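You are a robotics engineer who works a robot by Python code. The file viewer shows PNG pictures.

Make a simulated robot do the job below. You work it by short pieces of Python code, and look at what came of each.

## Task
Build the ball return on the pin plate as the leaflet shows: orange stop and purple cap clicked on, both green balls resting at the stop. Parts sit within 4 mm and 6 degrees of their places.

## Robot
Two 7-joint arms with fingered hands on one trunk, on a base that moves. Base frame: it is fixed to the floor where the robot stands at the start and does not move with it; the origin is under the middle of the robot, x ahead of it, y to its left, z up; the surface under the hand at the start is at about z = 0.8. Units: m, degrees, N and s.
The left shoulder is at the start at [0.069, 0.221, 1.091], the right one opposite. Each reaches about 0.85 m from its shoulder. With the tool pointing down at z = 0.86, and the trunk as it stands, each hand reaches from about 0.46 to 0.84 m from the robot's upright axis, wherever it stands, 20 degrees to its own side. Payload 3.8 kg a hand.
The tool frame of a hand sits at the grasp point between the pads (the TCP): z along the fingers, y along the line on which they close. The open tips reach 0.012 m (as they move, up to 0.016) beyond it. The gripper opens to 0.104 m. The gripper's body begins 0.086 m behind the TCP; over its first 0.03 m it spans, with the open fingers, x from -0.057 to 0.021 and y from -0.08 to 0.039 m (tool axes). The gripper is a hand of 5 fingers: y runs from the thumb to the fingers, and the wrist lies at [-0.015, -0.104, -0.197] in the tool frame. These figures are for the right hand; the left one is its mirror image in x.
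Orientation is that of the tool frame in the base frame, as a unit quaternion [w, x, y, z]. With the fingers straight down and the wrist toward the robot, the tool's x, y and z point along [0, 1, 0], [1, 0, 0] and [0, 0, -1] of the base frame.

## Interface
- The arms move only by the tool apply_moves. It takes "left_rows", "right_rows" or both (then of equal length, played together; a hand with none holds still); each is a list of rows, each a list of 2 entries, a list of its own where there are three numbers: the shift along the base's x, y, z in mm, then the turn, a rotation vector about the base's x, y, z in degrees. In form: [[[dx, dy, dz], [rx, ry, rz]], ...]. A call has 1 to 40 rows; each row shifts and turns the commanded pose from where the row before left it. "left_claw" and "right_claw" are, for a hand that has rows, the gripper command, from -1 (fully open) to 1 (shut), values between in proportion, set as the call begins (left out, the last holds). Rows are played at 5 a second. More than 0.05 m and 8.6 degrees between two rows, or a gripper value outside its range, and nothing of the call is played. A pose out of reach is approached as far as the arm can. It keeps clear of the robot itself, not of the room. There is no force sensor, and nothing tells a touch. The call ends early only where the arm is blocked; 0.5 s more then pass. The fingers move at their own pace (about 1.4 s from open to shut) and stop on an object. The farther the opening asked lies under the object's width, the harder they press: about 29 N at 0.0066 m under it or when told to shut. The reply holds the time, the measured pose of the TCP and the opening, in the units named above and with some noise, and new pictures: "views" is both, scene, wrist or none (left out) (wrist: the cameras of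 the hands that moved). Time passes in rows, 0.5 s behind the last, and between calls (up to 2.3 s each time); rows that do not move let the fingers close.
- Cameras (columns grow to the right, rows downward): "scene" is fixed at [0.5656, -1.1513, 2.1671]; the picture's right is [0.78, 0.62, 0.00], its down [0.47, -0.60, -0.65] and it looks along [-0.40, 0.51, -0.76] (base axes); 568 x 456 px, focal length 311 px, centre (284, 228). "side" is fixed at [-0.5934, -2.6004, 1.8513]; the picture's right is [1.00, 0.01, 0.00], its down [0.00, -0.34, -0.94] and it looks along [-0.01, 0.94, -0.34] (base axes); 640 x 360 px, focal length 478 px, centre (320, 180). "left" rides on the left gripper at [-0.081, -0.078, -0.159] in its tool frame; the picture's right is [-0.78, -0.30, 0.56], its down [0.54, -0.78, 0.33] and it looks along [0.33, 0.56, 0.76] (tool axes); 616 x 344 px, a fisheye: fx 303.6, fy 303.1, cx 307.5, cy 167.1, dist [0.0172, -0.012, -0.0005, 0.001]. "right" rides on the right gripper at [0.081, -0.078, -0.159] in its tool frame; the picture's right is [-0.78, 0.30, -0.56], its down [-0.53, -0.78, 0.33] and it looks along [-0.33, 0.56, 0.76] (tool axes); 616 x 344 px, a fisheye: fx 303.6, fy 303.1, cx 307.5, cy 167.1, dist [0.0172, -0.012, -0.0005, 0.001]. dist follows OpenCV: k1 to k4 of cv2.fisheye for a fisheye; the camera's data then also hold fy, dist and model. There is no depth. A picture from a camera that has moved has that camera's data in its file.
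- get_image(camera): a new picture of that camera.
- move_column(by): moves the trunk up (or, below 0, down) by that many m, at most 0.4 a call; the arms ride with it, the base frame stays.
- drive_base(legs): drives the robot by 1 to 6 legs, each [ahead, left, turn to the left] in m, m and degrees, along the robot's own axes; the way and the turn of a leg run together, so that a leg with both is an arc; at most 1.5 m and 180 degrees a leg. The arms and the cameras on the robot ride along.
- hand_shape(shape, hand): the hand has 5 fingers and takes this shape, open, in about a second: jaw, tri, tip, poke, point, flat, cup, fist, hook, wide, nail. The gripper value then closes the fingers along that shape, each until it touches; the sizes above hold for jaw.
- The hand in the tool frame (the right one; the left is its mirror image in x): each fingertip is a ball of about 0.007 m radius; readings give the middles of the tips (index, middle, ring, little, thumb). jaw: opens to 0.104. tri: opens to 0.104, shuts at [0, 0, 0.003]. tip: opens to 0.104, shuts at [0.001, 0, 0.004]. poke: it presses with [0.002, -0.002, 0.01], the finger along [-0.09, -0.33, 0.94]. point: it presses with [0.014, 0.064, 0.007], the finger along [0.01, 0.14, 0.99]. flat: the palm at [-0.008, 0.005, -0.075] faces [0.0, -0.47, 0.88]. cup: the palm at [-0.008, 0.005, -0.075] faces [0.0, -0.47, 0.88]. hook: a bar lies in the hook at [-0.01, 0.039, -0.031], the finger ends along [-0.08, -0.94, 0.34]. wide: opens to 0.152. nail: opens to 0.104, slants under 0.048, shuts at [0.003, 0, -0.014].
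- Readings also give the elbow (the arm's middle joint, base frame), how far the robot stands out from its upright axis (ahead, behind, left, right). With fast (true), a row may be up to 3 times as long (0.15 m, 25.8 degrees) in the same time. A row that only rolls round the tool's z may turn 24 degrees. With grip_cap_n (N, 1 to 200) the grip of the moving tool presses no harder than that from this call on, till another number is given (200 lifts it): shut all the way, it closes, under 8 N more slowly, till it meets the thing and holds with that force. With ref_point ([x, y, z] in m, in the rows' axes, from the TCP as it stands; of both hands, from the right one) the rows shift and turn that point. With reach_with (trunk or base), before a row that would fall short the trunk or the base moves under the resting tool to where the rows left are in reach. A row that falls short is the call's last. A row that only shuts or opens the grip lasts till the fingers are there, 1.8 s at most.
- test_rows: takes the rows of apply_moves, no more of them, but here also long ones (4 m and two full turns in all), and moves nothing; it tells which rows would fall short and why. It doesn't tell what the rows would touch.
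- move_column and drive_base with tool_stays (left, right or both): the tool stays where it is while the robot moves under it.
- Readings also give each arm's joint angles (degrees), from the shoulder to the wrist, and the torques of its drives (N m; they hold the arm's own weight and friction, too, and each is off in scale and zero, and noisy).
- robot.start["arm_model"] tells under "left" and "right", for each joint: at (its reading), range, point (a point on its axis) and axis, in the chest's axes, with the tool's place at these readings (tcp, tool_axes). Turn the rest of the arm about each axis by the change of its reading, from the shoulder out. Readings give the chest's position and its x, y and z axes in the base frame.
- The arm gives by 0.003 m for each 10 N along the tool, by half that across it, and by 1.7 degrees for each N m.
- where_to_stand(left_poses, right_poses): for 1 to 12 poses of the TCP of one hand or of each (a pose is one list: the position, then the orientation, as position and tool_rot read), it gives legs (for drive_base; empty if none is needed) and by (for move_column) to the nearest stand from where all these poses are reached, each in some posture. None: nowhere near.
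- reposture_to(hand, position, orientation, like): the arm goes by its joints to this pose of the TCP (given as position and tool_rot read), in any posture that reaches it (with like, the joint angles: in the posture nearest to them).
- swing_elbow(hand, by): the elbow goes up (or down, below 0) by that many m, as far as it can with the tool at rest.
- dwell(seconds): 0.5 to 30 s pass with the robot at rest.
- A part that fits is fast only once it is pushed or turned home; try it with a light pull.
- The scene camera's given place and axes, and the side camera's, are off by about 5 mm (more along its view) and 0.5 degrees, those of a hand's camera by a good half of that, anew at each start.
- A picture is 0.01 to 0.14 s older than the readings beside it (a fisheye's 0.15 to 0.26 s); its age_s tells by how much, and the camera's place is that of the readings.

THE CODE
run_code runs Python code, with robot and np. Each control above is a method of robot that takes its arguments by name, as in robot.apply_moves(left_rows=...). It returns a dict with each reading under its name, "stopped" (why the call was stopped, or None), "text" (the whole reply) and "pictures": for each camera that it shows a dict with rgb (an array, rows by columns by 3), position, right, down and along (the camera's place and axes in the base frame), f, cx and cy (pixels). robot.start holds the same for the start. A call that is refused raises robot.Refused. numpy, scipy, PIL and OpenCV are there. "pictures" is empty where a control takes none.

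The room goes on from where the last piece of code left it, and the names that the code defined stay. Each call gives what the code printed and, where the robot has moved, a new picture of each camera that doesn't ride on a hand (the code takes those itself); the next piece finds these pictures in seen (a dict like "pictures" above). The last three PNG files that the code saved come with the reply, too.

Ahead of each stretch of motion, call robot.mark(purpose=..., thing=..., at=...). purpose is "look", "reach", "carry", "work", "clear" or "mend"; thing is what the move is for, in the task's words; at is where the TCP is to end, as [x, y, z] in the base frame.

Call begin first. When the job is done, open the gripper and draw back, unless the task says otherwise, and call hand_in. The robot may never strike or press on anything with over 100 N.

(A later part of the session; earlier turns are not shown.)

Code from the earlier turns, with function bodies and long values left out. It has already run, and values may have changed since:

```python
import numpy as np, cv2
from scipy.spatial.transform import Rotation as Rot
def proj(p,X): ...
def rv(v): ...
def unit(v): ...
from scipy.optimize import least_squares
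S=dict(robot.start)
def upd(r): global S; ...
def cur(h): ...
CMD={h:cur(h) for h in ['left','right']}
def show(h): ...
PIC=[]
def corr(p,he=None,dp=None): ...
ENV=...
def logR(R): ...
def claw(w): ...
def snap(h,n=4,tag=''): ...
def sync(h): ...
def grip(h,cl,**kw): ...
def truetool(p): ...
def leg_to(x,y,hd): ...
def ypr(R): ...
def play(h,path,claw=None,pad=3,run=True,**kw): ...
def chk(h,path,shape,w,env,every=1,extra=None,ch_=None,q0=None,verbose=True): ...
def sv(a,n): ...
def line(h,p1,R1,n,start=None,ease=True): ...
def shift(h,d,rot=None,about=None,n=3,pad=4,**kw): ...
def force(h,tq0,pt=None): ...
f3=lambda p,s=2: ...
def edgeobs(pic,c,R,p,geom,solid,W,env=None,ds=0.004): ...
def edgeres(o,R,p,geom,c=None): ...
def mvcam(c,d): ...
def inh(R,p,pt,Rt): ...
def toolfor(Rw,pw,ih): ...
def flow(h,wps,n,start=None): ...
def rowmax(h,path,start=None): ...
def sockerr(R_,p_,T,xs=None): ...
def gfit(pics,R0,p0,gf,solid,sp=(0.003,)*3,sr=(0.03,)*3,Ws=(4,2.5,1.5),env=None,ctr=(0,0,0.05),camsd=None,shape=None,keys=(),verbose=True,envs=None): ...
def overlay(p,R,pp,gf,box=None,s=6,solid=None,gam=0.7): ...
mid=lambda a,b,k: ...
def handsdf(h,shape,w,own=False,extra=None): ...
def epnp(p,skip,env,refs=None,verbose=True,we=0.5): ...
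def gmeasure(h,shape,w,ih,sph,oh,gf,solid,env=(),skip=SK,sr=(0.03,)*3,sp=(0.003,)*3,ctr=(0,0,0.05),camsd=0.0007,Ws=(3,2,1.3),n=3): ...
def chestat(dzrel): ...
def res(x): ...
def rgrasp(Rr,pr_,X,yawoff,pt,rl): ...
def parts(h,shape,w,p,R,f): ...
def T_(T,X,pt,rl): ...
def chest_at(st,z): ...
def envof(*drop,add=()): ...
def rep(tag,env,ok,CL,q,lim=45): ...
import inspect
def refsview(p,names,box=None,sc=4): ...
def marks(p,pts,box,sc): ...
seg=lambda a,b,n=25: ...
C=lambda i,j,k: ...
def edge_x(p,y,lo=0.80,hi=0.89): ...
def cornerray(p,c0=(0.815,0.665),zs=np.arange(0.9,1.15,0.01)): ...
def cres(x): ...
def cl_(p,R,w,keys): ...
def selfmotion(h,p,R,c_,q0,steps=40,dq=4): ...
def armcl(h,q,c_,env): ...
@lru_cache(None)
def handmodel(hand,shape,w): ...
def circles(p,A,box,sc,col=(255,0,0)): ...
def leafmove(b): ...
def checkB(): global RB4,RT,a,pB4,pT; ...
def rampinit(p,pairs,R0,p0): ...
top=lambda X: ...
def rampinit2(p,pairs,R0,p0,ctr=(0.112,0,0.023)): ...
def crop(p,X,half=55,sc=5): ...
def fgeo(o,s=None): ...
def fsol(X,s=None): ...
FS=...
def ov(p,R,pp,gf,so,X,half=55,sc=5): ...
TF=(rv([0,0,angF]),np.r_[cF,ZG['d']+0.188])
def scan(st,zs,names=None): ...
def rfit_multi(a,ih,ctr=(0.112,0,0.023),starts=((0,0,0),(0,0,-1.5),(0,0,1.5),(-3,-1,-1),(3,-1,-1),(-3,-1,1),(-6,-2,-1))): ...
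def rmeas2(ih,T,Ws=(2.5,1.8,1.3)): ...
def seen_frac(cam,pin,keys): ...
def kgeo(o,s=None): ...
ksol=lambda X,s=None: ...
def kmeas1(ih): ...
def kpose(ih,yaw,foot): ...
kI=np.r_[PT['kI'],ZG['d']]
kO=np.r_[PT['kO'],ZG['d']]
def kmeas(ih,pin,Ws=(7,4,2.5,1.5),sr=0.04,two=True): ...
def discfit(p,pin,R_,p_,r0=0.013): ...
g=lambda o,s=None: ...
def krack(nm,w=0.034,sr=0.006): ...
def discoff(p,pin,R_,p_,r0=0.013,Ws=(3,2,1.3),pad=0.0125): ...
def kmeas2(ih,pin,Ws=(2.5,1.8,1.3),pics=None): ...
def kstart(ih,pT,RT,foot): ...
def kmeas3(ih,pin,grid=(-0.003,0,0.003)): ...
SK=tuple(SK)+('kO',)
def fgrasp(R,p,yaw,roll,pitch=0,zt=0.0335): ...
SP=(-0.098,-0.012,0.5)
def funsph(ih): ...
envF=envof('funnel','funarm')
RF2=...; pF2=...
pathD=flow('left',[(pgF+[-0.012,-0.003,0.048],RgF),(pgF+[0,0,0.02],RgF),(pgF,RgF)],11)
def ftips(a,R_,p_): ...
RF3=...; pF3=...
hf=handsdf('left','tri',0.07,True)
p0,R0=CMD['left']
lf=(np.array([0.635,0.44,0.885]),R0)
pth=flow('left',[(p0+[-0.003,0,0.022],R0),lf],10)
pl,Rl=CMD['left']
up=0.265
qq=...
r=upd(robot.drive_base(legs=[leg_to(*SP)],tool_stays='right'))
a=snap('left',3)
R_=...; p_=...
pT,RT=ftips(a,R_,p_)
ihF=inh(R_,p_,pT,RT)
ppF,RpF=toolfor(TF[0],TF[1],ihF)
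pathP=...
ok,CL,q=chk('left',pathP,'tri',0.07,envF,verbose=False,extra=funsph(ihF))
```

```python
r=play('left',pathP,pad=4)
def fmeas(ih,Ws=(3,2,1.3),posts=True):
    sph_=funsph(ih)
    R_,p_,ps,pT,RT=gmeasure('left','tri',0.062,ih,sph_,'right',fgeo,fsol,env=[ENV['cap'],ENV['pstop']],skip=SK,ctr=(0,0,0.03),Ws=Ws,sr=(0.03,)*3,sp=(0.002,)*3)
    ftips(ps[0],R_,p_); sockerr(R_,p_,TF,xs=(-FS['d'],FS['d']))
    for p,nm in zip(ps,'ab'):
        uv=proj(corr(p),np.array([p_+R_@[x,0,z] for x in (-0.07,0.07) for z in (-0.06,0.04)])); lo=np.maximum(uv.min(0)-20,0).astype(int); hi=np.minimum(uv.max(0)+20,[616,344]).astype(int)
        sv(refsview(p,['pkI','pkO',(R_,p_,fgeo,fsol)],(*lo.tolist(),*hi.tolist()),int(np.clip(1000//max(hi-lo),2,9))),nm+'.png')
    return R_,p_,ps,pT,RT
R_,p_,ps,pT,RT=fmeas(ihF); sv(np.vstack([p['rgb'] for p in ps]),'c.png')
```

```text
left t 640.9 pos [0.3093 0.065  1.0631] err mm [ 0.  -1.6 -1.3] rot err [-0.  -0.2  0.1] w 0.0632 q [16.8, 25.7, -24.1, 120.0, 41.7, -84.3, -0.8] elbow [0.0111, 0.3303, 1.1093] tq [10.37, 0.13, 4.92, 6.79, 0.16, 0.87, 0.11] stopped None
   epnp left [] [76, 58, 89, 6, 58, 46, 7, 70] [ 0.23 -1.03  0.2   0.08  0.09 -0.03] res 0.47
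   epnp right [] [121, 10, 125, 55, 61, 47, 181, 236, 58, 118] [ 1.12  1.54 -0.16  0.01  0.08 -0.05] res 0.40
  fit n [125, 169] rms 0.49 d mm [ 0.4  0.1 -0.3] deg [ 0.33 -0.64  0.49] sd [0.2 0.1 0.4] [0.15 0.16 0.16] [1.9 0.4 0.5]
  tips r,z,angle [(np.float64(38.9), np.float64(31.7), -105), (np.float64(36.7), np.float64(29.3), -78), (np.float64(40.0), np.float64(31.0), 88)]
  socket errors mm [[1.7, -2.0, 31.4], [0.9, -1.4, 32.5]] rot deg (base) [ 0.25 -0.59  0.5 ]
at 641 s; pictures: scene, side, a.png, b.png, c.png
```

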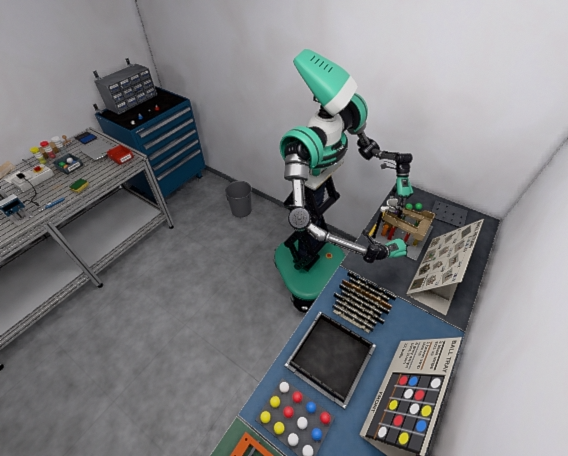

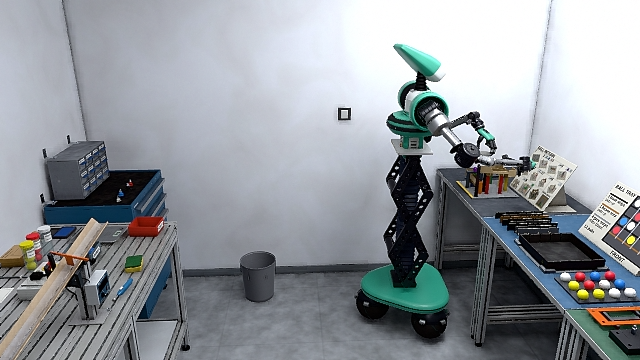

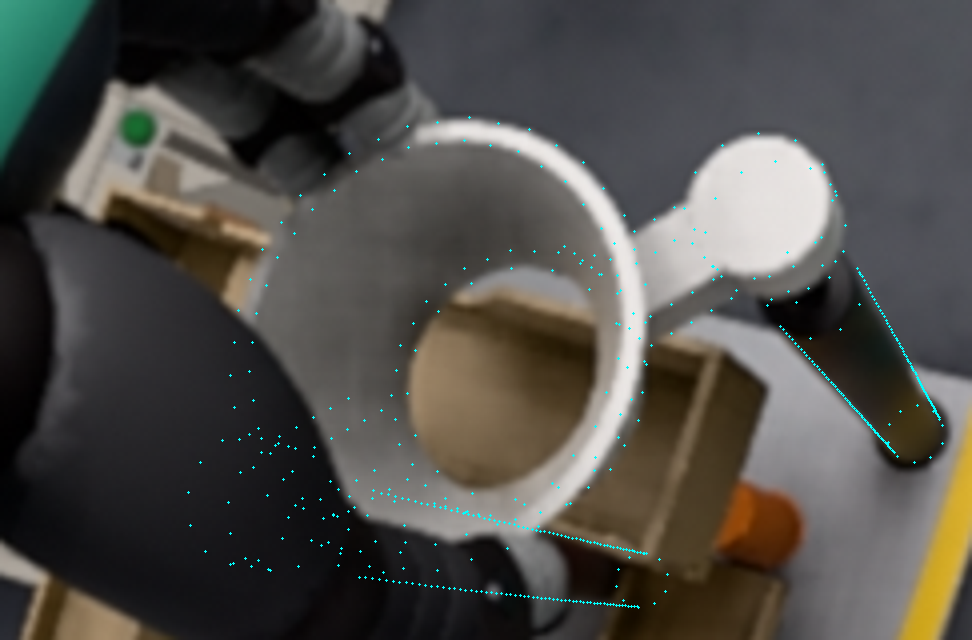

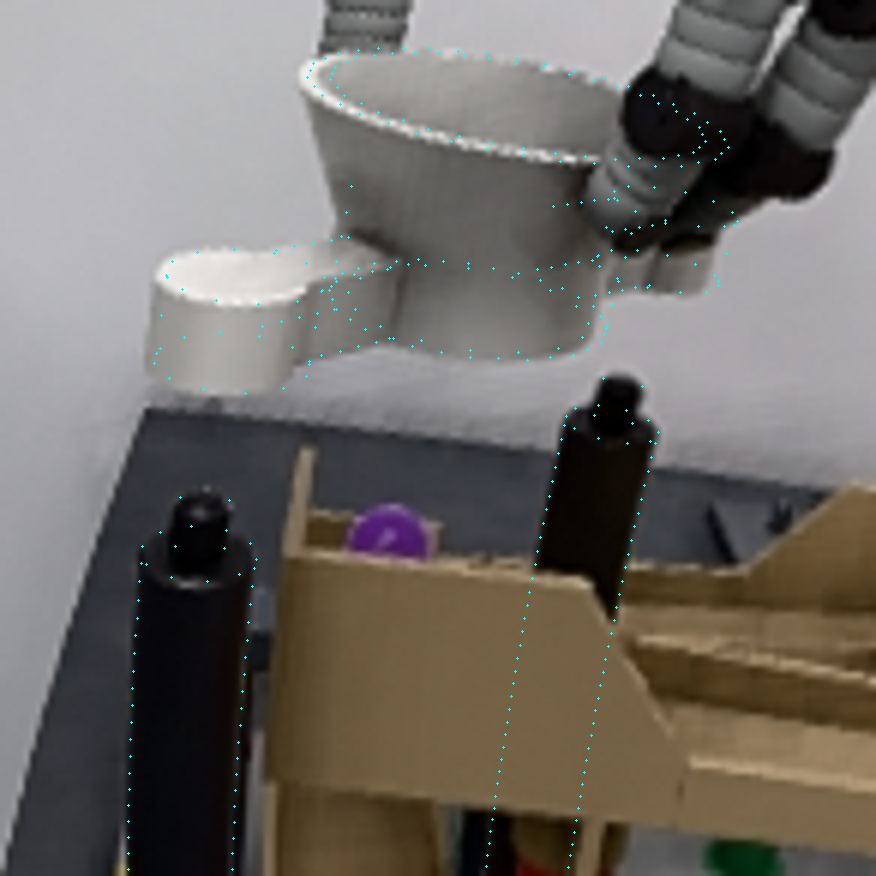

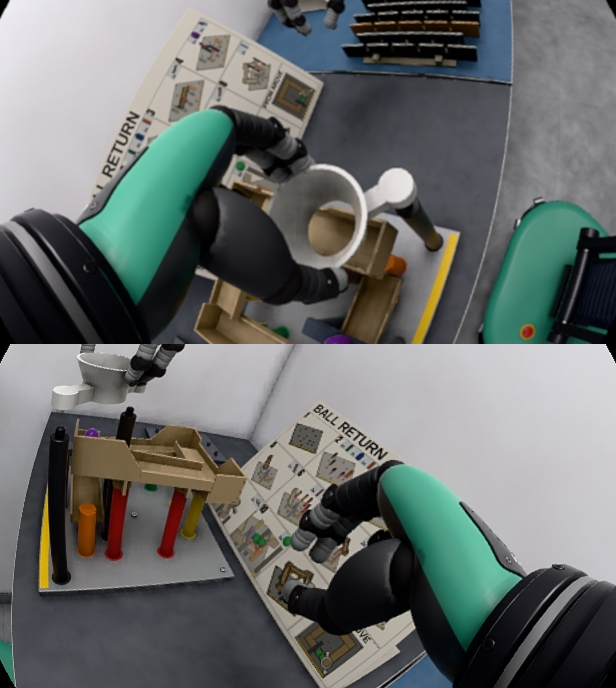

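```python
def fjoint(ps,R0,p0,ih,Ws=(2.5,1.6,1.2),verbose=True):
    cams=[corr(p) for p in ps]; ctr=np.array([0,0,0.02]); x=np.zeros(6+4+6); sph_=funsph(ih); P0=[kO,kI]
    def un(x):
        R=Rot.from_rotvec(x[3:6]).as_matrix()@R0; ob=[(R,p0+R0@ctr+x[:3]-R@ctr,fgeo,fsol)]
        for i in range(2): ob.append((Rot.from_rotvec([-x[7+2*i]/0.188,x[6+2*i]/0.188,0]).as_matrix(),P0[i],kgeo,ksol))
        return ob
    cm=lambda x,i:mvcam(cams[i],np.r_[x[10+3*i:13+3*i],0,0,0]); ev=[ENV[k] for k in ('rred','rblue','prN','pstop','bridge')]
    for W in Ws:
        O=[]
        for i,p in enumerate(ps):
            for j,(R,pp,gf,so) in enumerate(un(x)):
                Rf,pf=un(x)[0][:2]; fs=lambda X:np.where(fsol((X-pf)@Rf),-0.001,0.01)
                env=[handsdf('left','tri',0.062,i==0)]+ev+([fs] if j else [ENV['pkI'],ENV['pkO']])
                g=gf(R.T@(cm(x,i)['position']-pp),None); o=edgeobs(p,cm(x,i),R,pp,g,so,W,env,ds=0.003)
                if o is not None and len(o['I'])>3: O.append((i,j,o,g))
        def f(x):
            U=un(x); C=[cm(x,0),cm(x,1)]
            return np.concatenate([edgeres(o,U[j][0],U[j][1],g,C[i])/0.6 for i,j,o,g in O]+[x[:3]/0.003,x[3:6]/0.03,x[6:10]/0.0008,x[10:]/0.001])
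        r=least_squares(f,x,loss='soft_l1',x_scale=np.r_[[1e-3]*3,[0.01]*3,[1e-3]*10],max_nfev=15); x=r.x
    U=un(x); R,p=U[0][:2]; e=[p+R@[s*FS['d'],0,0]-(U[j][1]+U[j][0]@[0,0,0.188]) for s,j in ((-1,1),(1,2))]
    if verbose: print('  n',[(i,j,len(o['I'])) for i,j,o,g in O],'rms %.2f'%(np.sqrt(np.mean(r.fun**2))*0.6),'tops',(x[6:10]*1000).round(1),'cams',(x[10:]*1000).round(1)); print('  socket - post top mm',[(k*1000).round(1).tolist() for k in e],'funnel axis',R[:,2].round(3))
    return R,p,e,x
Rj,pj,eF,xF=fjoint(ps,R_,p_,ihF)
ps2=[snap('left',3),snap('right',3)]
for p,q in zip(ps2,ps): p['dp']=q['dp'].copy(); epnp(p,SK,[handsdf('left','tri',0.062,p['hand']=='left',funsph(ihF))],verbose=False)
_=fjoint(ps2,Rj,pj,ihF)
```

```text
n [(0, 0, 122), (0, 1, 134), (0, 2, 13), (1, 0, 169), (1, 1, 149), (1, 2, 68)] rms 0.38 tops [-0.2  0.8  0.1  0.2] cams [-1.7  0.4 -0.3  0.3  0.8 -0. ]
  socket - post top mm [[0.3, -2.5, 30.9], [-0.8, -1.3, 31.9]] funnel axis [-0.01  -0.005  1.   ]
  n [(0, 0, 124), (0, 1, 134), (0, 2, 13), (1, 0, 169), (1, 1, 149), (1, 2, 69)] rms 0.38 tops [-0.3  0.8  0.1  0.3] cams [-1.6  0.4 -0.5  0.3  1.  -0.1]
  socket - post top mm [[0.3, -2.5, 30.9], [-0.8, -1.3, 31.9]] funnel axis [-0.01  -0.005  1.   ]
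at 641 s; pictures: none, as the robot has not moved
```

```python
def fcorr(Rj,pj,eF,dz,k=1.0):
    tops=[pj+Rj@[s*FS['d'],0,0]-e for s,e in zip((-1,1),eF)]; d=tops[1]-tops[0]; T=(rv([0,0,np.degrees(np.arctan2(d[1],d[0]))]),(tops[0]+tops[1])/2)
    p,R=CMD['left']; Q=Rot.from_rotvec(logR(T[0]@Rj.T)*k).as_matrix(); return Q@(p-pj)+T[1]+[0,0,dz],Q@R
def fm():
    global R_,p_,ps,pT,RT,Rj,pj,eF,xF,ihF
    R_,p_,ps,pT,RT=fmeas(ihF); ihF=inh(R_,p_,pT,RT); Rj,pj,eF,xF=fjoint(ps,R_,p_,ihF)
ihF=inh(R_,p_,pT,RT); p1,R1=fcorr(Rj,pj,eF,0.0148); print((p1-CMD['left'][0])*1000)
play('left',line('left',p1,R1,5),pad=3); tq0=np.array(S['left_joint torques']); fm()
```

```text
[  0.6363   2.0536 -16.6281]
left t 642.7 pos [0.3098 0.0683 1.05  ] err mm [-0.1 -0.3  2.2] rot err [-0.1 -0.2 -0.1] w 0.063 q [15.6, 26.2, -24.0, 118.2, 42.8, -82.1, -3.2] elbow [0.0039, 0.3279, 1.11] tq [10.86, 0.3, 4.85, 6.92, 0.21, 0.84, 0.06] stopped None
   epnp left [] [101, 60, 84, 13, 60, 69, 101] [ 1.3  -0.64 -0.32  0.01 -0.    0.08] res 0.32
   epnp right [] [121, 9, 122, 54, 61, 48, 184, 232, 53, 118] [ 1.    1.53 -0.11  0.01  0.09 -0.05] res 0.40
  fit n [126, 173] rms 0.47 d mm [-0.   0.1  0.3] deg [ 0.46 -0.23 -0.92] sd [0.2 0.1 0.4] [0.15 0.17 0.15] [-0.   0.3 -0.7]
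  tips r,z,angle [(np.float64(39.4), np.float64(32.4), -106), (np.float64(38.2), np.float64(29.4), -78), (np.float64(41.2), np.float64(31.3), 87)]
  socket errors mm [[-1.3, 1.5, 14.9], [0.7, -0.3, 16.0]] rot deg (base) [ 0.51 -0.31 -1.42]
  n [(0, 0, 123), (0, 1, 125), (1, 0, 170), (1, 1, 150), (1, 2, 65)] rms 0.36 tops [-0.  -0.1  0.1  0.1] cams [ 0.3 -0.   0.5  0.3  1.1 -0.6]
  socket - post top mm [[-0.9, 1.5, 15.4], [1.0, -0.5, 16.5]] funnel axis [-0.007 -0.006  1.   ]
at 643 s; pictures: scene, side, a.png, b.png
```

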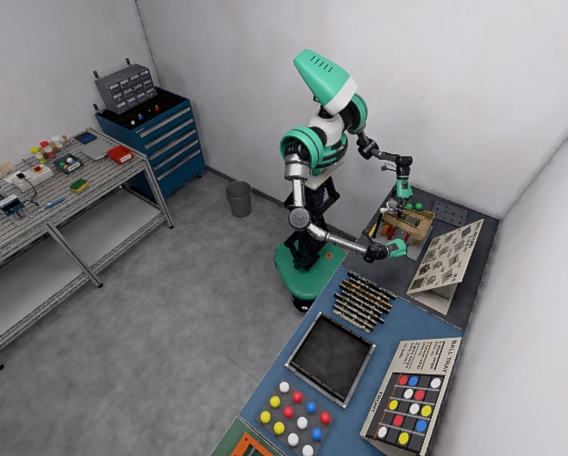

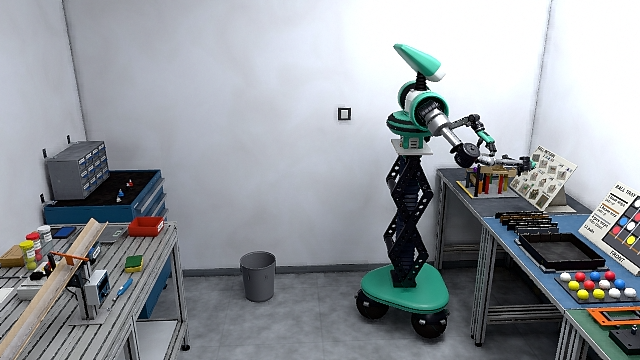

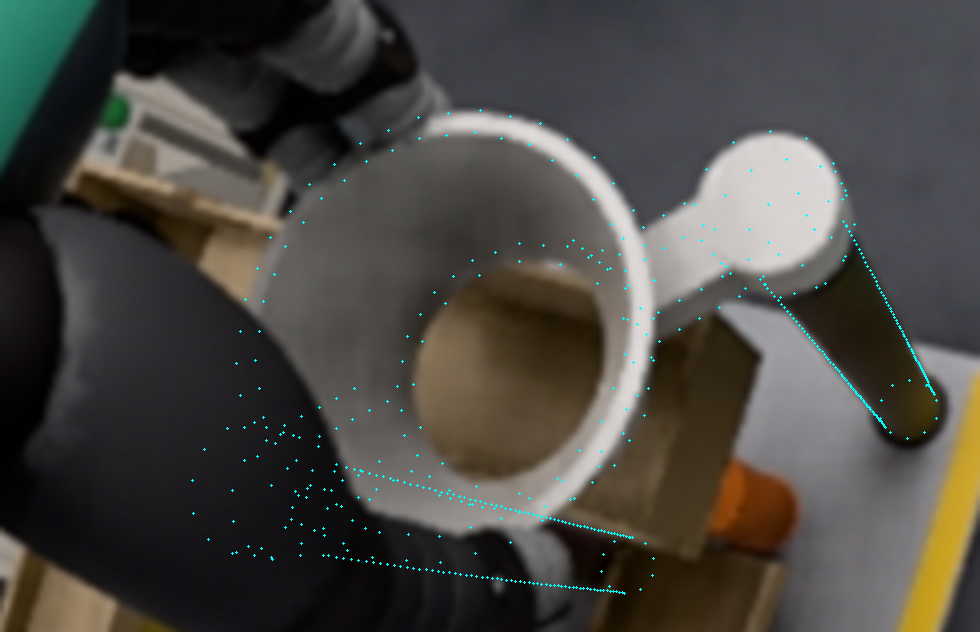

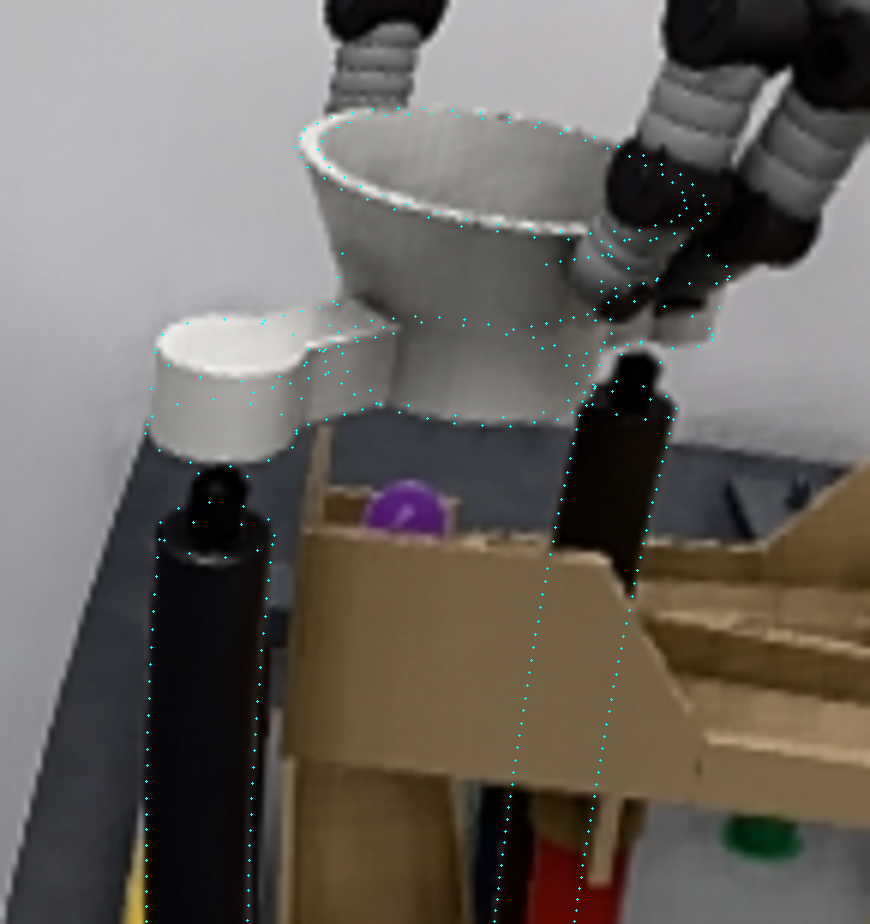

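```python
p1,R1=fcorr(Rj,pj,eF,0.0142,k=0.8); print((p1-CMD['left'][0])*1000,np.degrees(logR(R1@CMD['left'][1].T)))
play('left',[(p1+[0,0,0.0005],R1),(p1-[0,0,0.001],R1),(p1-[0,0,0.003],R1),(p1-[0,0,0.0052],R1)],pad=2); print('F',force('left',tq0)); fm()
```

```text
[ 0.1463 -0.2928 -1.7446] [-0.2998  0.3295  1.1465]
left t 644.0 pos [0.3092 0.068  1.0412] err mm [-0.8 -0.3  0.4] rot err [-0.1  0.  -0. ] w 0.0626 q [14.7, 26.0, -24.2, 117.6, 41.9, -81.0, -2.5] elbow [0.0022, 0.3313, 1.1132] tq [9.97, 0.87, 4.94, 6.94, 0.18, 0.89, 0.1] stopped None
F [-0.2  0.1  0.4]
   epnp left [] [88, 52, 92, 12, 58, 61, 97] [ 0.48  0.06 -0.59 -0.05  0.04  0.05] res 0.43
   epnp right [] [122, 9, 121, 55, 61, 48, 185, 224, 51, 118] [ 1.06  1.4  -0.12 -0.    0.08 -0.05] res 0.41
  fit n [123, 172] rms 0.46 d mm [-0.1 -0.3 -0.3] deg [-0.17 -0.    0.55] sd [0.2 0.1 0.4] [0.15 0.17 0.16] [0.1 0.7 0. ]
  tips r,z,angle [(np.float64(39.2), np.float64(32.5), -106), (np.float64(38.1), np.float64(29.6), -78), (np.float64(39.8), np.float64(31.7), 89)]
  socket errors mm [[0.4, -0.4, 8.4], [-0.1, -0.0, 8.2]] rot deg (base) [-0.04  0.07  0.33]
  n [(0, 0, 121), (0, 1, 123), (1, 0, 169), (1, 1, 146), (1, 2, 61)] rms 0.37 tops [-0.1  0.1  0.1 -0.4] cams [ 0.2 -0.  -0.2  0.3  1.1 -0.2]
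  socket - post top mm [[0.7, -0.5, 8.3], [-0.0, 0.4, 8.2]] funnel axis [0.001 0.001 1.   ]
at 644 s; pictures: scene, side, a.png, b.png
```

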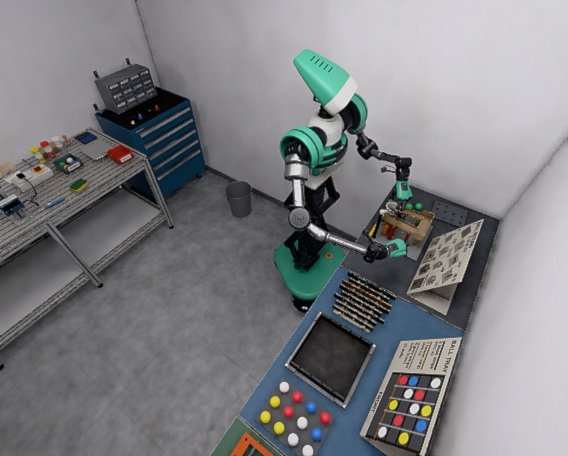

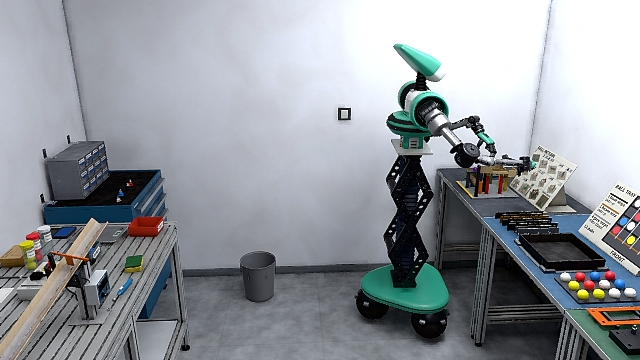

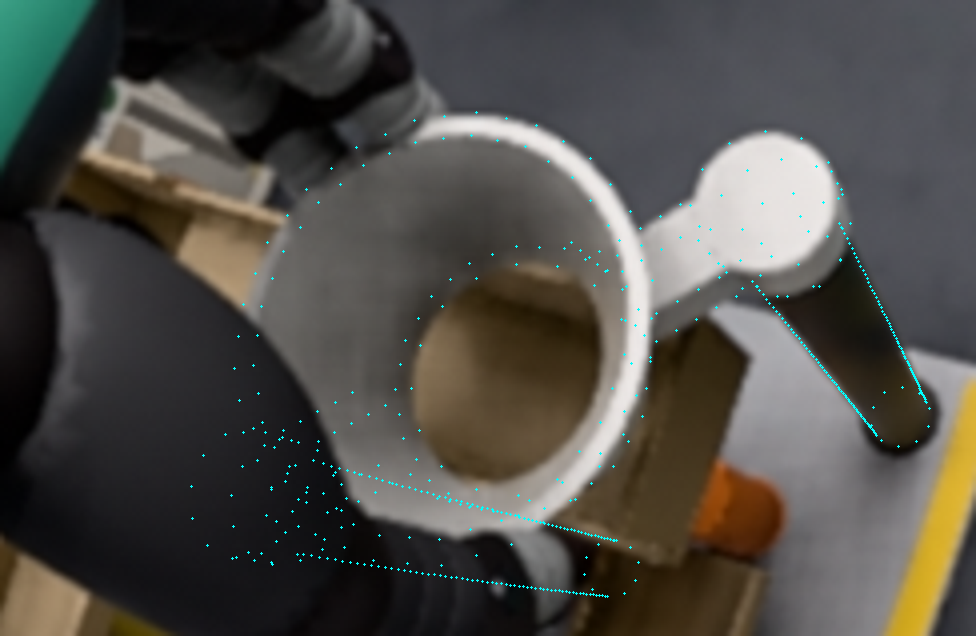

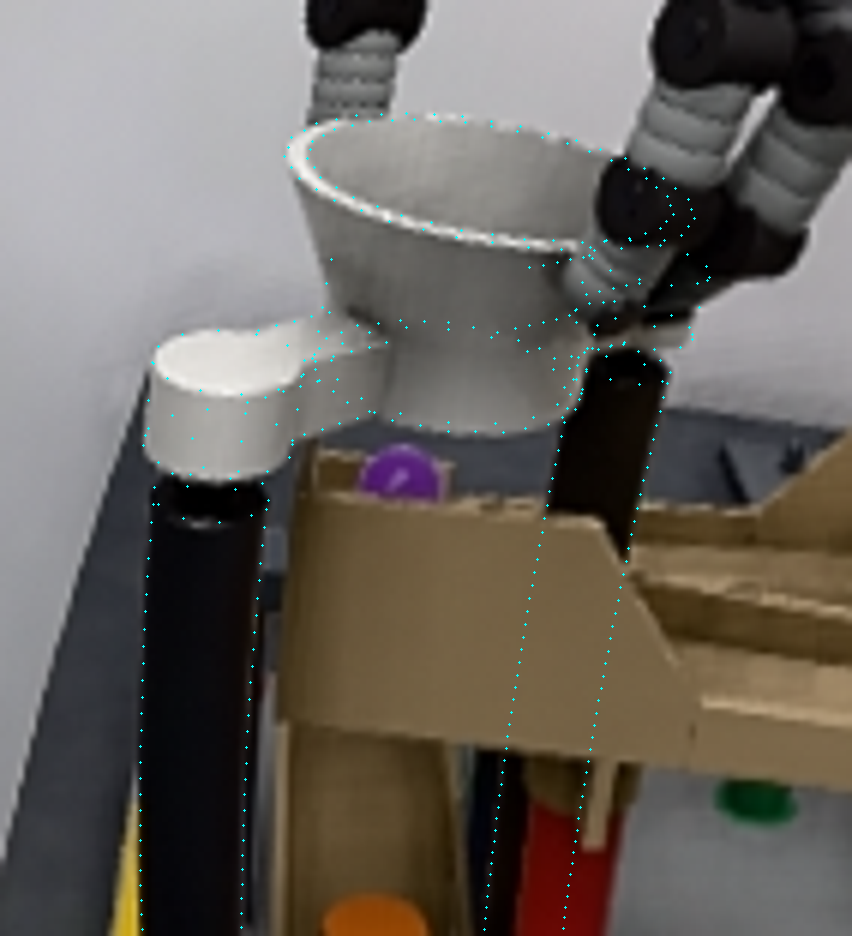

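```python
z0=cur('left')[0][2]; robot.mark(purpose='work',thing='funnel',at=(CMD['left'][0]-[0,0,0.009]).tolist())
shift('left',[-0.0002,0,-0.0112],n=5,pad=3); print('F',force('left',tq0),'tcp dz',round((cur('left')[0][2]-z0)*1000,1)); fm()
```

```text
left t 645.7 pos [0.3098 0.0674 1.0321] err mm [-0.  -0.9  2.5] rot err [-0.1  0.  -0. ] w 0.0604 q [14.0, 26.0, -24.6, 116.8, 41.4, -79.6, -3.1] elbow [-0.0023, 0.3331, 1.1086] tq [9.43, 0.81, 4.52, 6.2, 0.21, 0.64, 0.06] stopped None
F [0.2 0.3 2.4] tcp dz -9.1
   epnp left [] [86, 51, 89, 16, 53, 50, 93] [ 0.23  0.25 -0.25 -0.06  0.1  -0.02] res 0.34
   epnp right [] [120, 10, 126, 55, 62, 47, 187, 203, 38, 102] [ 1.11  1.32 -0.38 -0.04  0.08 -0.02] res 0.39
  fit n [125, 169] rms 0.49 d mm [-0.3  0.2  1.6] deg [-0.   -0.28  0.97] sd [0.2 0.2 0.5] [0.16 0.18 0.17] [ 0.5  1.3 -0.6]
  tips r,z,angle [(np.float64(37.4), np.float64(29.3), -106), (np.float64(37.7), np.float64(27.9), -80), (np.float64(39.9), np.float64(31.5), 90)]
  socket errors mm [[1.5, -1.5, 0.1], [-0.5, 0.2, 0.1]] rot deg (base) [-0.09 -0.14  1.36]
  n [(0, 0, 124), (0, 1, 114), (1, 0, 159), (1, 1, 139), (1, 2, 51)] rms 0.38 tops [ 0.5 -0.5 -1.   0.3] cams [-0.2  0.2  1.8  0.1  2.7  0.8]
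  socket - post top mm [[0.7, -0.8, 2.0], [0.3, -0.0, 1.9]] funnel axis [-0.003  0.003  1.   ]
at 646 s; pictures: scene, side, a.png, b.png
```

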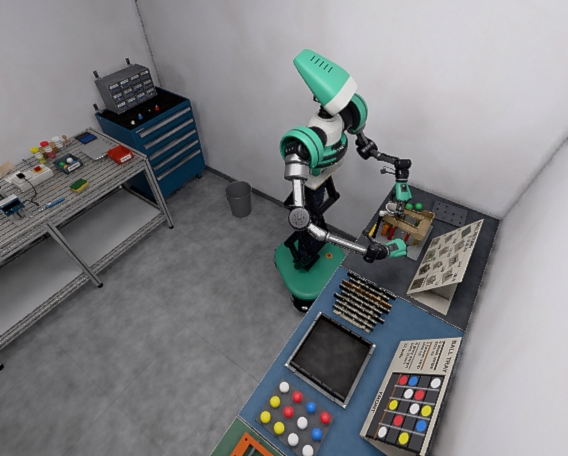

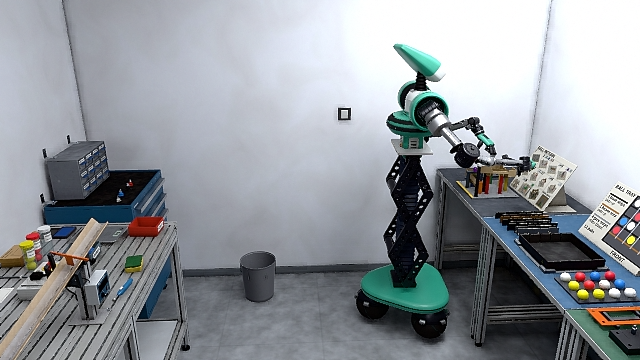

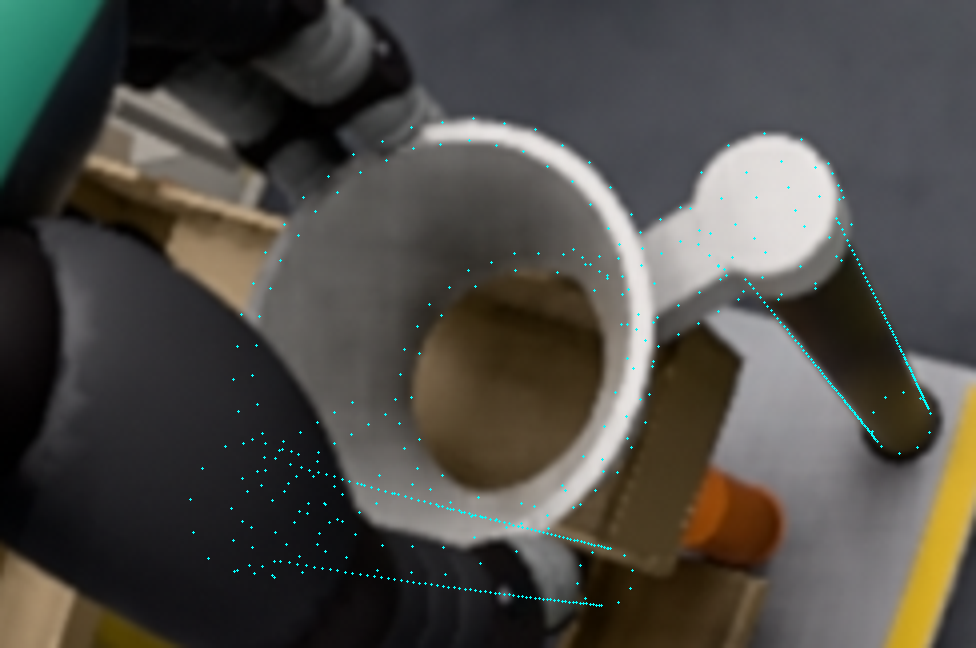

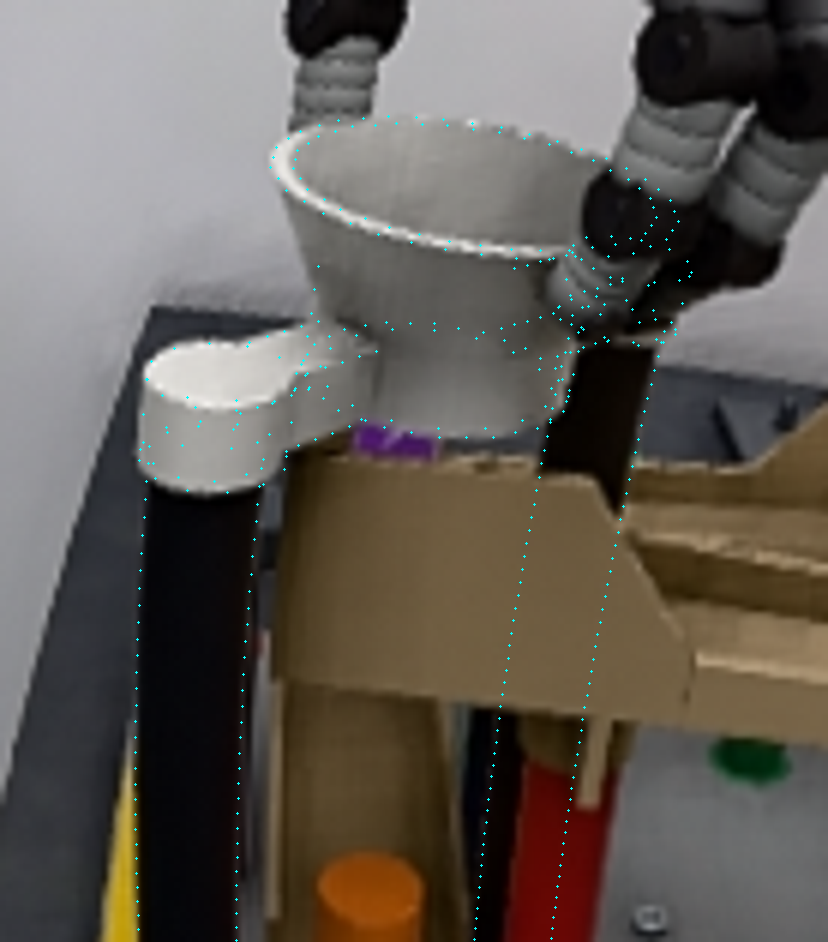

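```python
B0=[np.array([0.377,0.395,0.825]),np.array([0.332,0.352,0.825])]
cand=[]; last=None
for i,p in enumerate(PIC):
    if p.get('hand')!='left': continue
    c=corr(p); uv=proj(c,np.array(B0))
    if np.all((uv[:,0]>20)&(uv[:,0]<596)&(uv[:,1]>20)&(uv[:,1]<324)) and all((b-c['position'])@c['along']>0 for b in B0):
        px=[p['rgb'][int(v),int(u)].astype(int) for u,v in uv]
        if all(k[1]>k[0]+40 and k[1]>k[2]+20 for k in px) and (last is None or np.linalg.norm(c['position']-last)>0.03): cand.append(i); last=c['position']; print(i,p['t'],c['position'].round(3),uv.round().tolist())
T=[crop(PIC[i],(B0[0]+B0[1])/2,55,4) for i in cand[:6]]
while len(T)<6: T.append(np.zeros_like(T[0]))
sv(np.vstack([np.hstack(T[:3]),np.hstack(T[3:6])]),'a.png')
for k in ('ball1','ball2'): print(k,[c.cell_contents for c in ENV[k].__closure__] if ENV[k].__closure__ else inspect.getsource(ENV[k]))
```

```text
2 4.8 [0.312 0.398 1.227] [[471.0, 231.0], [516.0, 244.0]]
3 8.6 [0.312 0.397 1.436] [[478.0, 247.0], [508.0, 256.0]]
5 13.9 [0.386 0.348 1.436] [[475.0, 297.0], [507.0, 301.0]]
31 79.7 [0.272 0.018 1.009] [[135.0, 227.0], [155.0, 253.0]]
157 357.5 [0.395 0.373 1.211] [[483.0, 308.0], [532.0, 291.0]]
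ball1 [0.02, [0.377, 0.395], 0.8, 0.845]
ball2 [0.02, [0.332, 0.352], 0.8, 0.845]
at 646 s; pictures: a.png
```

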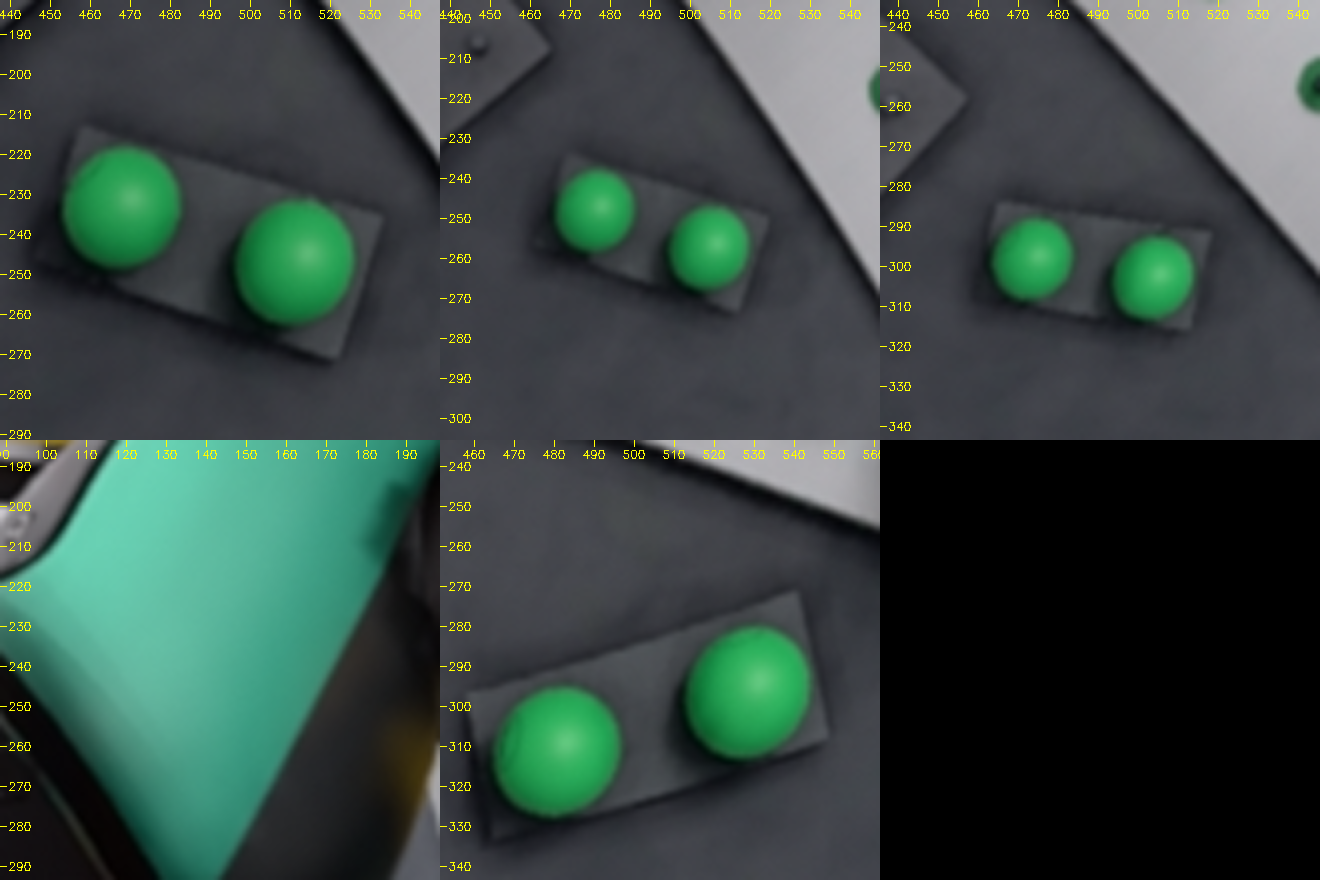

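```python
import inspect
a=snap('left',4,'prefin'); b=snap('right',4,'prefin')
sv(f3(a),'a.png'); sv(f3(b),'b.png')
sc_=robot.get_image(camera='scene')['pictures']['scene']
sv(f3(sc_),'c.png')
print(len(PIC)); 
for c in (corr(a),corr(b)): print(proj(c,np.array(B0)))
```

```text
361
[[247.2213 427.2419]
 [281.0158 427.1367]]
[[125.5226  98.9146]
 [105.5348 105.3055]]
@lru_cache(None)
at 646 s; pictures: a.png, b.png, c.png
```

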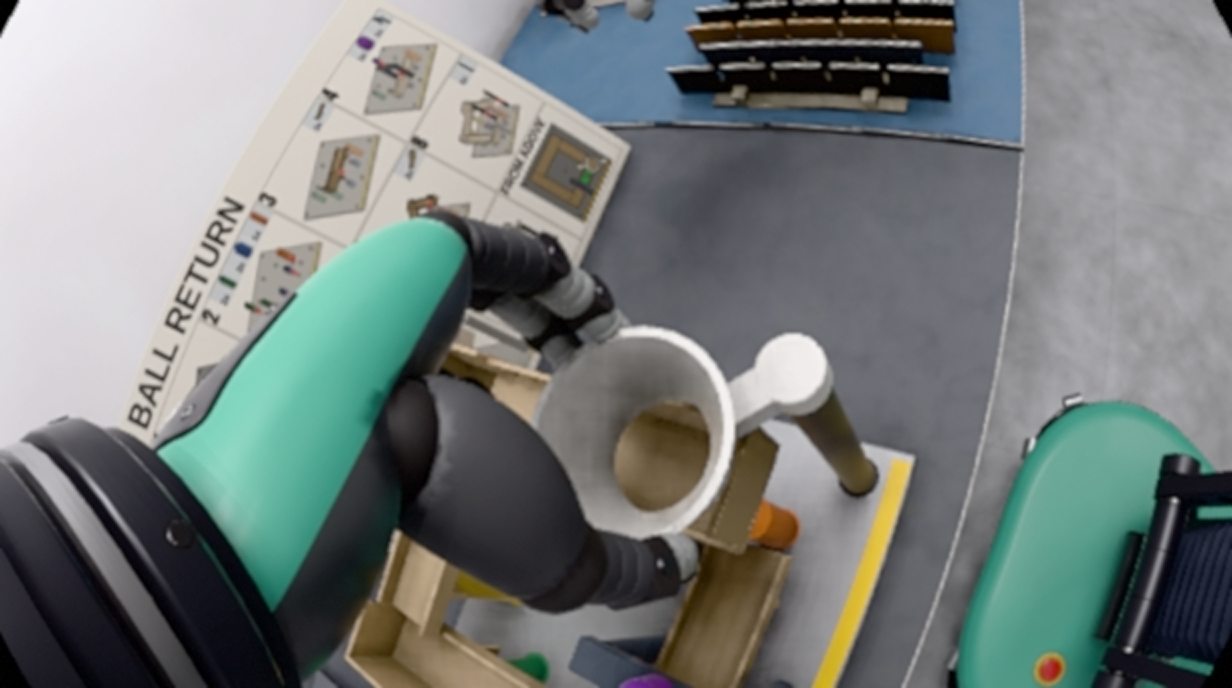

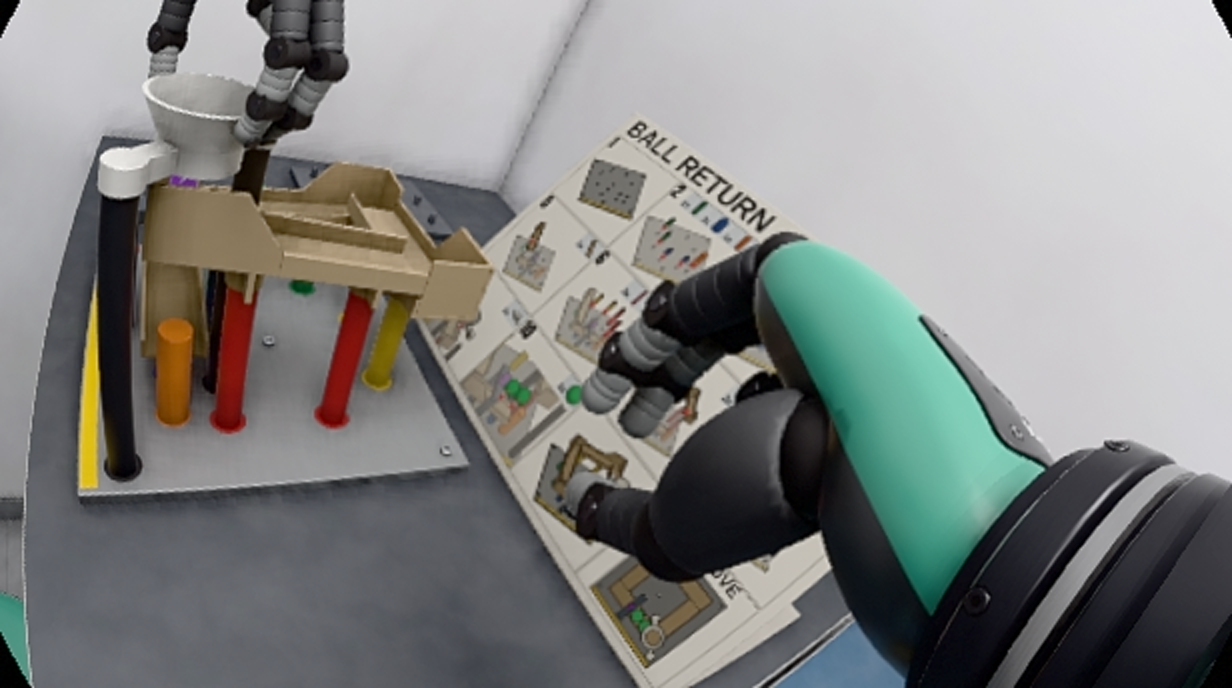

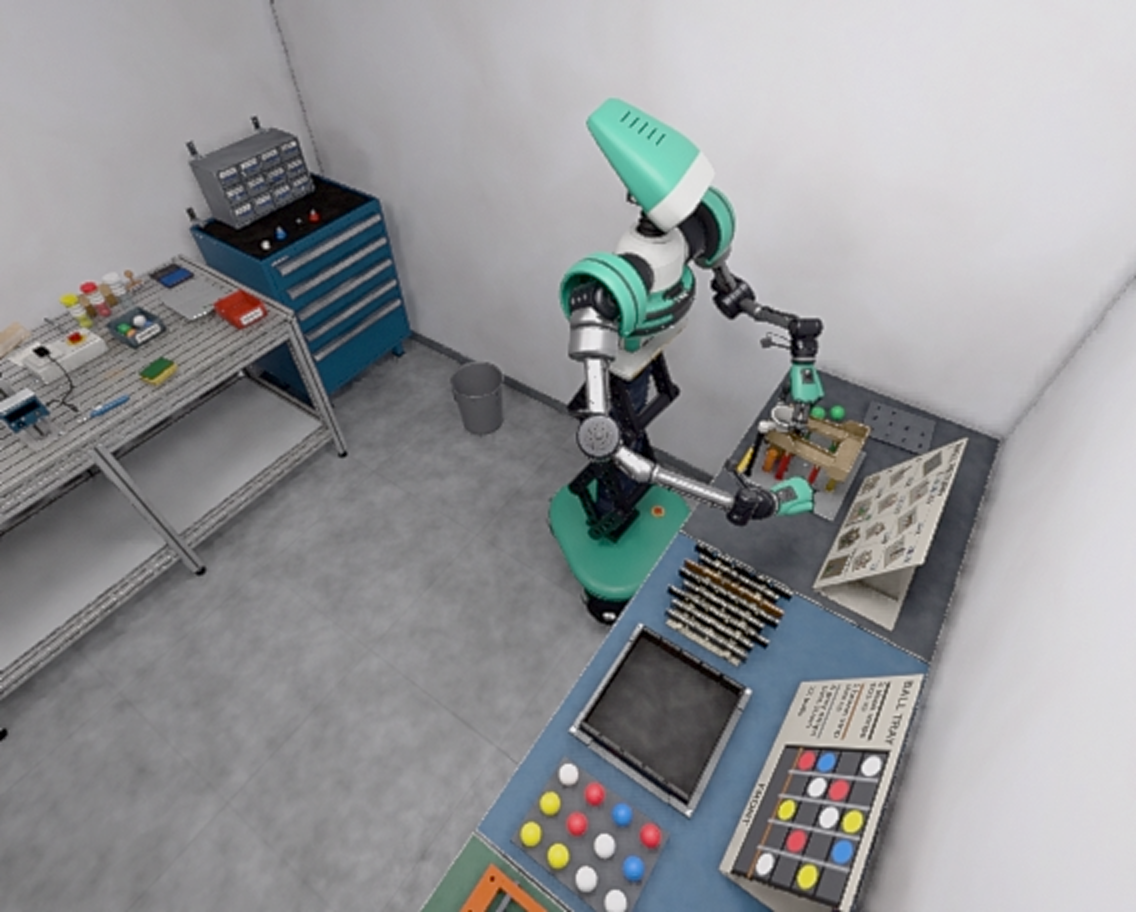

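```python
cand=[]
for i,p in enumerate(PIC):
    if 'hand' not in p: continue
    try: c=corr(p)
    except Exception as e: continue
    for j,B in enumerate(B0):
        d=B-c['position']
        if d@c['along']<0.05: continue
        uv=proj(c,B)
        if 25<uv[0]<590 and 25<uv[1]<320:
            px=np.asarray(p['rgb'],float)[int(uv[1])-2:int(uv[1])+3,int(uv[0])-2:int(uv[0])+3].mean((0,1))
            if px[1]>px[0]+30 and px[1]>px[2]+15: cand.append((i,j,p['hand'],round(float(np.linalg.norm(d)),3),uv.round().tolist(),(unit(d)).round(2).tolist()))
cand.sort(key=lambda c:c[3])
for c in cand[:50]: print(c)
print(len(cand))
```

```text
(222, 0, 'left', 0.178, [518.0, 311.0], [-0.16, 0.46, -0.87])
(220, 0, 'left', 0.179, [518.0, 310.0], [-0.16, 0.46, -0.87])
(218, 0, 'left', 0.212, [536.0, 286.0], [-0.12, 0.39, -0.91])
(224, 0, 'left', 0.216, [540.0, 285.0], [-0.12, 0.39, -0.91])
(202, 0, 'left', 0.228, [583.0, 153.0], [-0.05, -0.07, -1.0])
(208, 0, 'left', 0.229, [586.0, 156.0], [-0.07, -0.06, -1.0])
(121, 1, 'right', 0.261, [100.0, 56.0], [0.43, 0.47, -0.77])
(119, 1, 'right', 0.269, [101.0, 65.0], [0.42, 0.46, -0.78])
(115, 1, 'right', 0.27, [97.0, 71.0], [0.41, 0.45, -0.79])
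(117, 1, 'right', 0.272, [100.0, 68.0], [0.41, 0.46, -0.79])
(113, 1, 'right', 0.291, [101.0, 84.0], [0.39, 0.4, -0.83])
(166, 1, 'right', 0.298, [275.0, 118.0], [0.17, 0.66, -0.73])
(164, 1, 'right', 0.305, [269.0, 122.0], [0.16, 0.65, -0.74])
(162, 1, 'right', 0.312, [266.0, 123.0], [0.15, 0.63, -0.76])
(113, 0, 'right', 0.33, [105.0, 32.0], [0.48, 0.48, -0.73])
(160, 1, 'right', 0.335, [258.0, 133.0], [0.1, 0.59, -0.8])
(166, 0, 'right', 0.338, [321.0, 121.0], [0.28, 0.71, -0.64])
(164, 0, 'right', 0.344, [315.0, 124.0], [0.27, 0.7, -0.66])
(162, 0, 'right', 0.35, [312.0, 125.0], [0.27, 0.69, -0.67])
(160, 0, 'right', 0.369, [303.0, 133.0], [0.21, 0.66, -0.72])
(33, 1, 'left', 0.375, [140.0, 258.0], [0.15, 0.89, -0.44])
(137, 1, 'right', 0.378, [337.0, 132.0], [0.28, 0.7, -0.66])
(32, 1, 'left', 0.381, [152.0, 257.0], [0.15, 0.87, -0.47])
(135, 1, 'right', 0.384, [334.0, 133.0], [0.28, 0.69, -0.67])
(31, 1, 'left', 0.386, [155.0, 253.0], [0.16, 0.87, -0.48])
(157, 0, 'left', 0.387, [483.0, 308.0], [-0.05, 0.06, -1.0])
(161, 0, 'left', 0.387, [483.0, 308.0], [-0.05, 0.05, -1.0])
(163, 0, 'left', 0.387, [482.0, 308.0], [-0.05, 0.05, -1.0])
(165, 0, 'left', 0.387, [482.0, 308.0], [-0.05, 0.05, -1.0])
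(167, 0, 'left', 0.387, [482.0, 308.0], [-0.05, 0.06, -1.0])
(133, 1, 'right', 0.389, [331.0, 137.0], [0.27, 0.68, -0.68])
(131, 1, 'right', 0.391, [324.0, 137.0], [0.28, 0.68, -0.68])
(161, 1, 'left', 0.391, [532.0, 291.0], [-0.16, -0.06, -0.99])
(163, 1, 'left', 0.391, [531.0, 291.0], [-0.16, -0.06, -0.99])
(165, 1, 'left', 0.391, [532.0, 291.0], [-0.16, -0.06, -0.99])
(157, 1, 'left', 0.392, [532.0, 291.0], [-0.16, -0.05, -0.99])
(167, 1, 'left', 0.392, [531.0, 291.0], [-0.16, -0.05, -0.99])
(2, 1, 'left', 0.405, [516.0, 244.0], [0.05, -0.11, -0.99])
(2, 0, 'left', 0.407, [471.0, 231.0], [0.16, -0.01, -0.99])
(33, 0, 'left', 0.422, [122.0, 230.0], [0.24, 0.89, -0.39])
(129, 1, 'right', 0.426, [306.0, 147.0], [0.26, 0.62, -0.74])
(127, 1, 'right', 0.427, [306.0, 148.0], [0.26, 0.62, -0.74])
(32, 0, 'left', 0.428, [133.0, 230.0], [0.24, 0.88, -0.42])
(31, 0, 'left', 0.433, [135.0, 227.0], [0.24, 0.87, -0.43])
(87, 1, 'right', 0.477, [276.0, 31.0], [0.06, 0.94, -0.33])
(87, 0, 'right', 0.522, [268.0, 56.0], [0.14, 0.94, -0.31])
(3, 1, 'left', 0.613, [508.0, 256.0], [0.03, -0.07, -1.0])
(5, 0, 'left', 0.613, [475.0, 297.0], [-0.02, 0.08, -1.0])
(5, 1, 'left', 0.614, [507.0, 301.0], [-0.09, 0.01, -1.0])
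(3, 0, 'left', 0.615, [478.0, 247.0], [0.11, -0.0, -0.99])
52
at 646 s; pictures: none, as the robot has not moved
```

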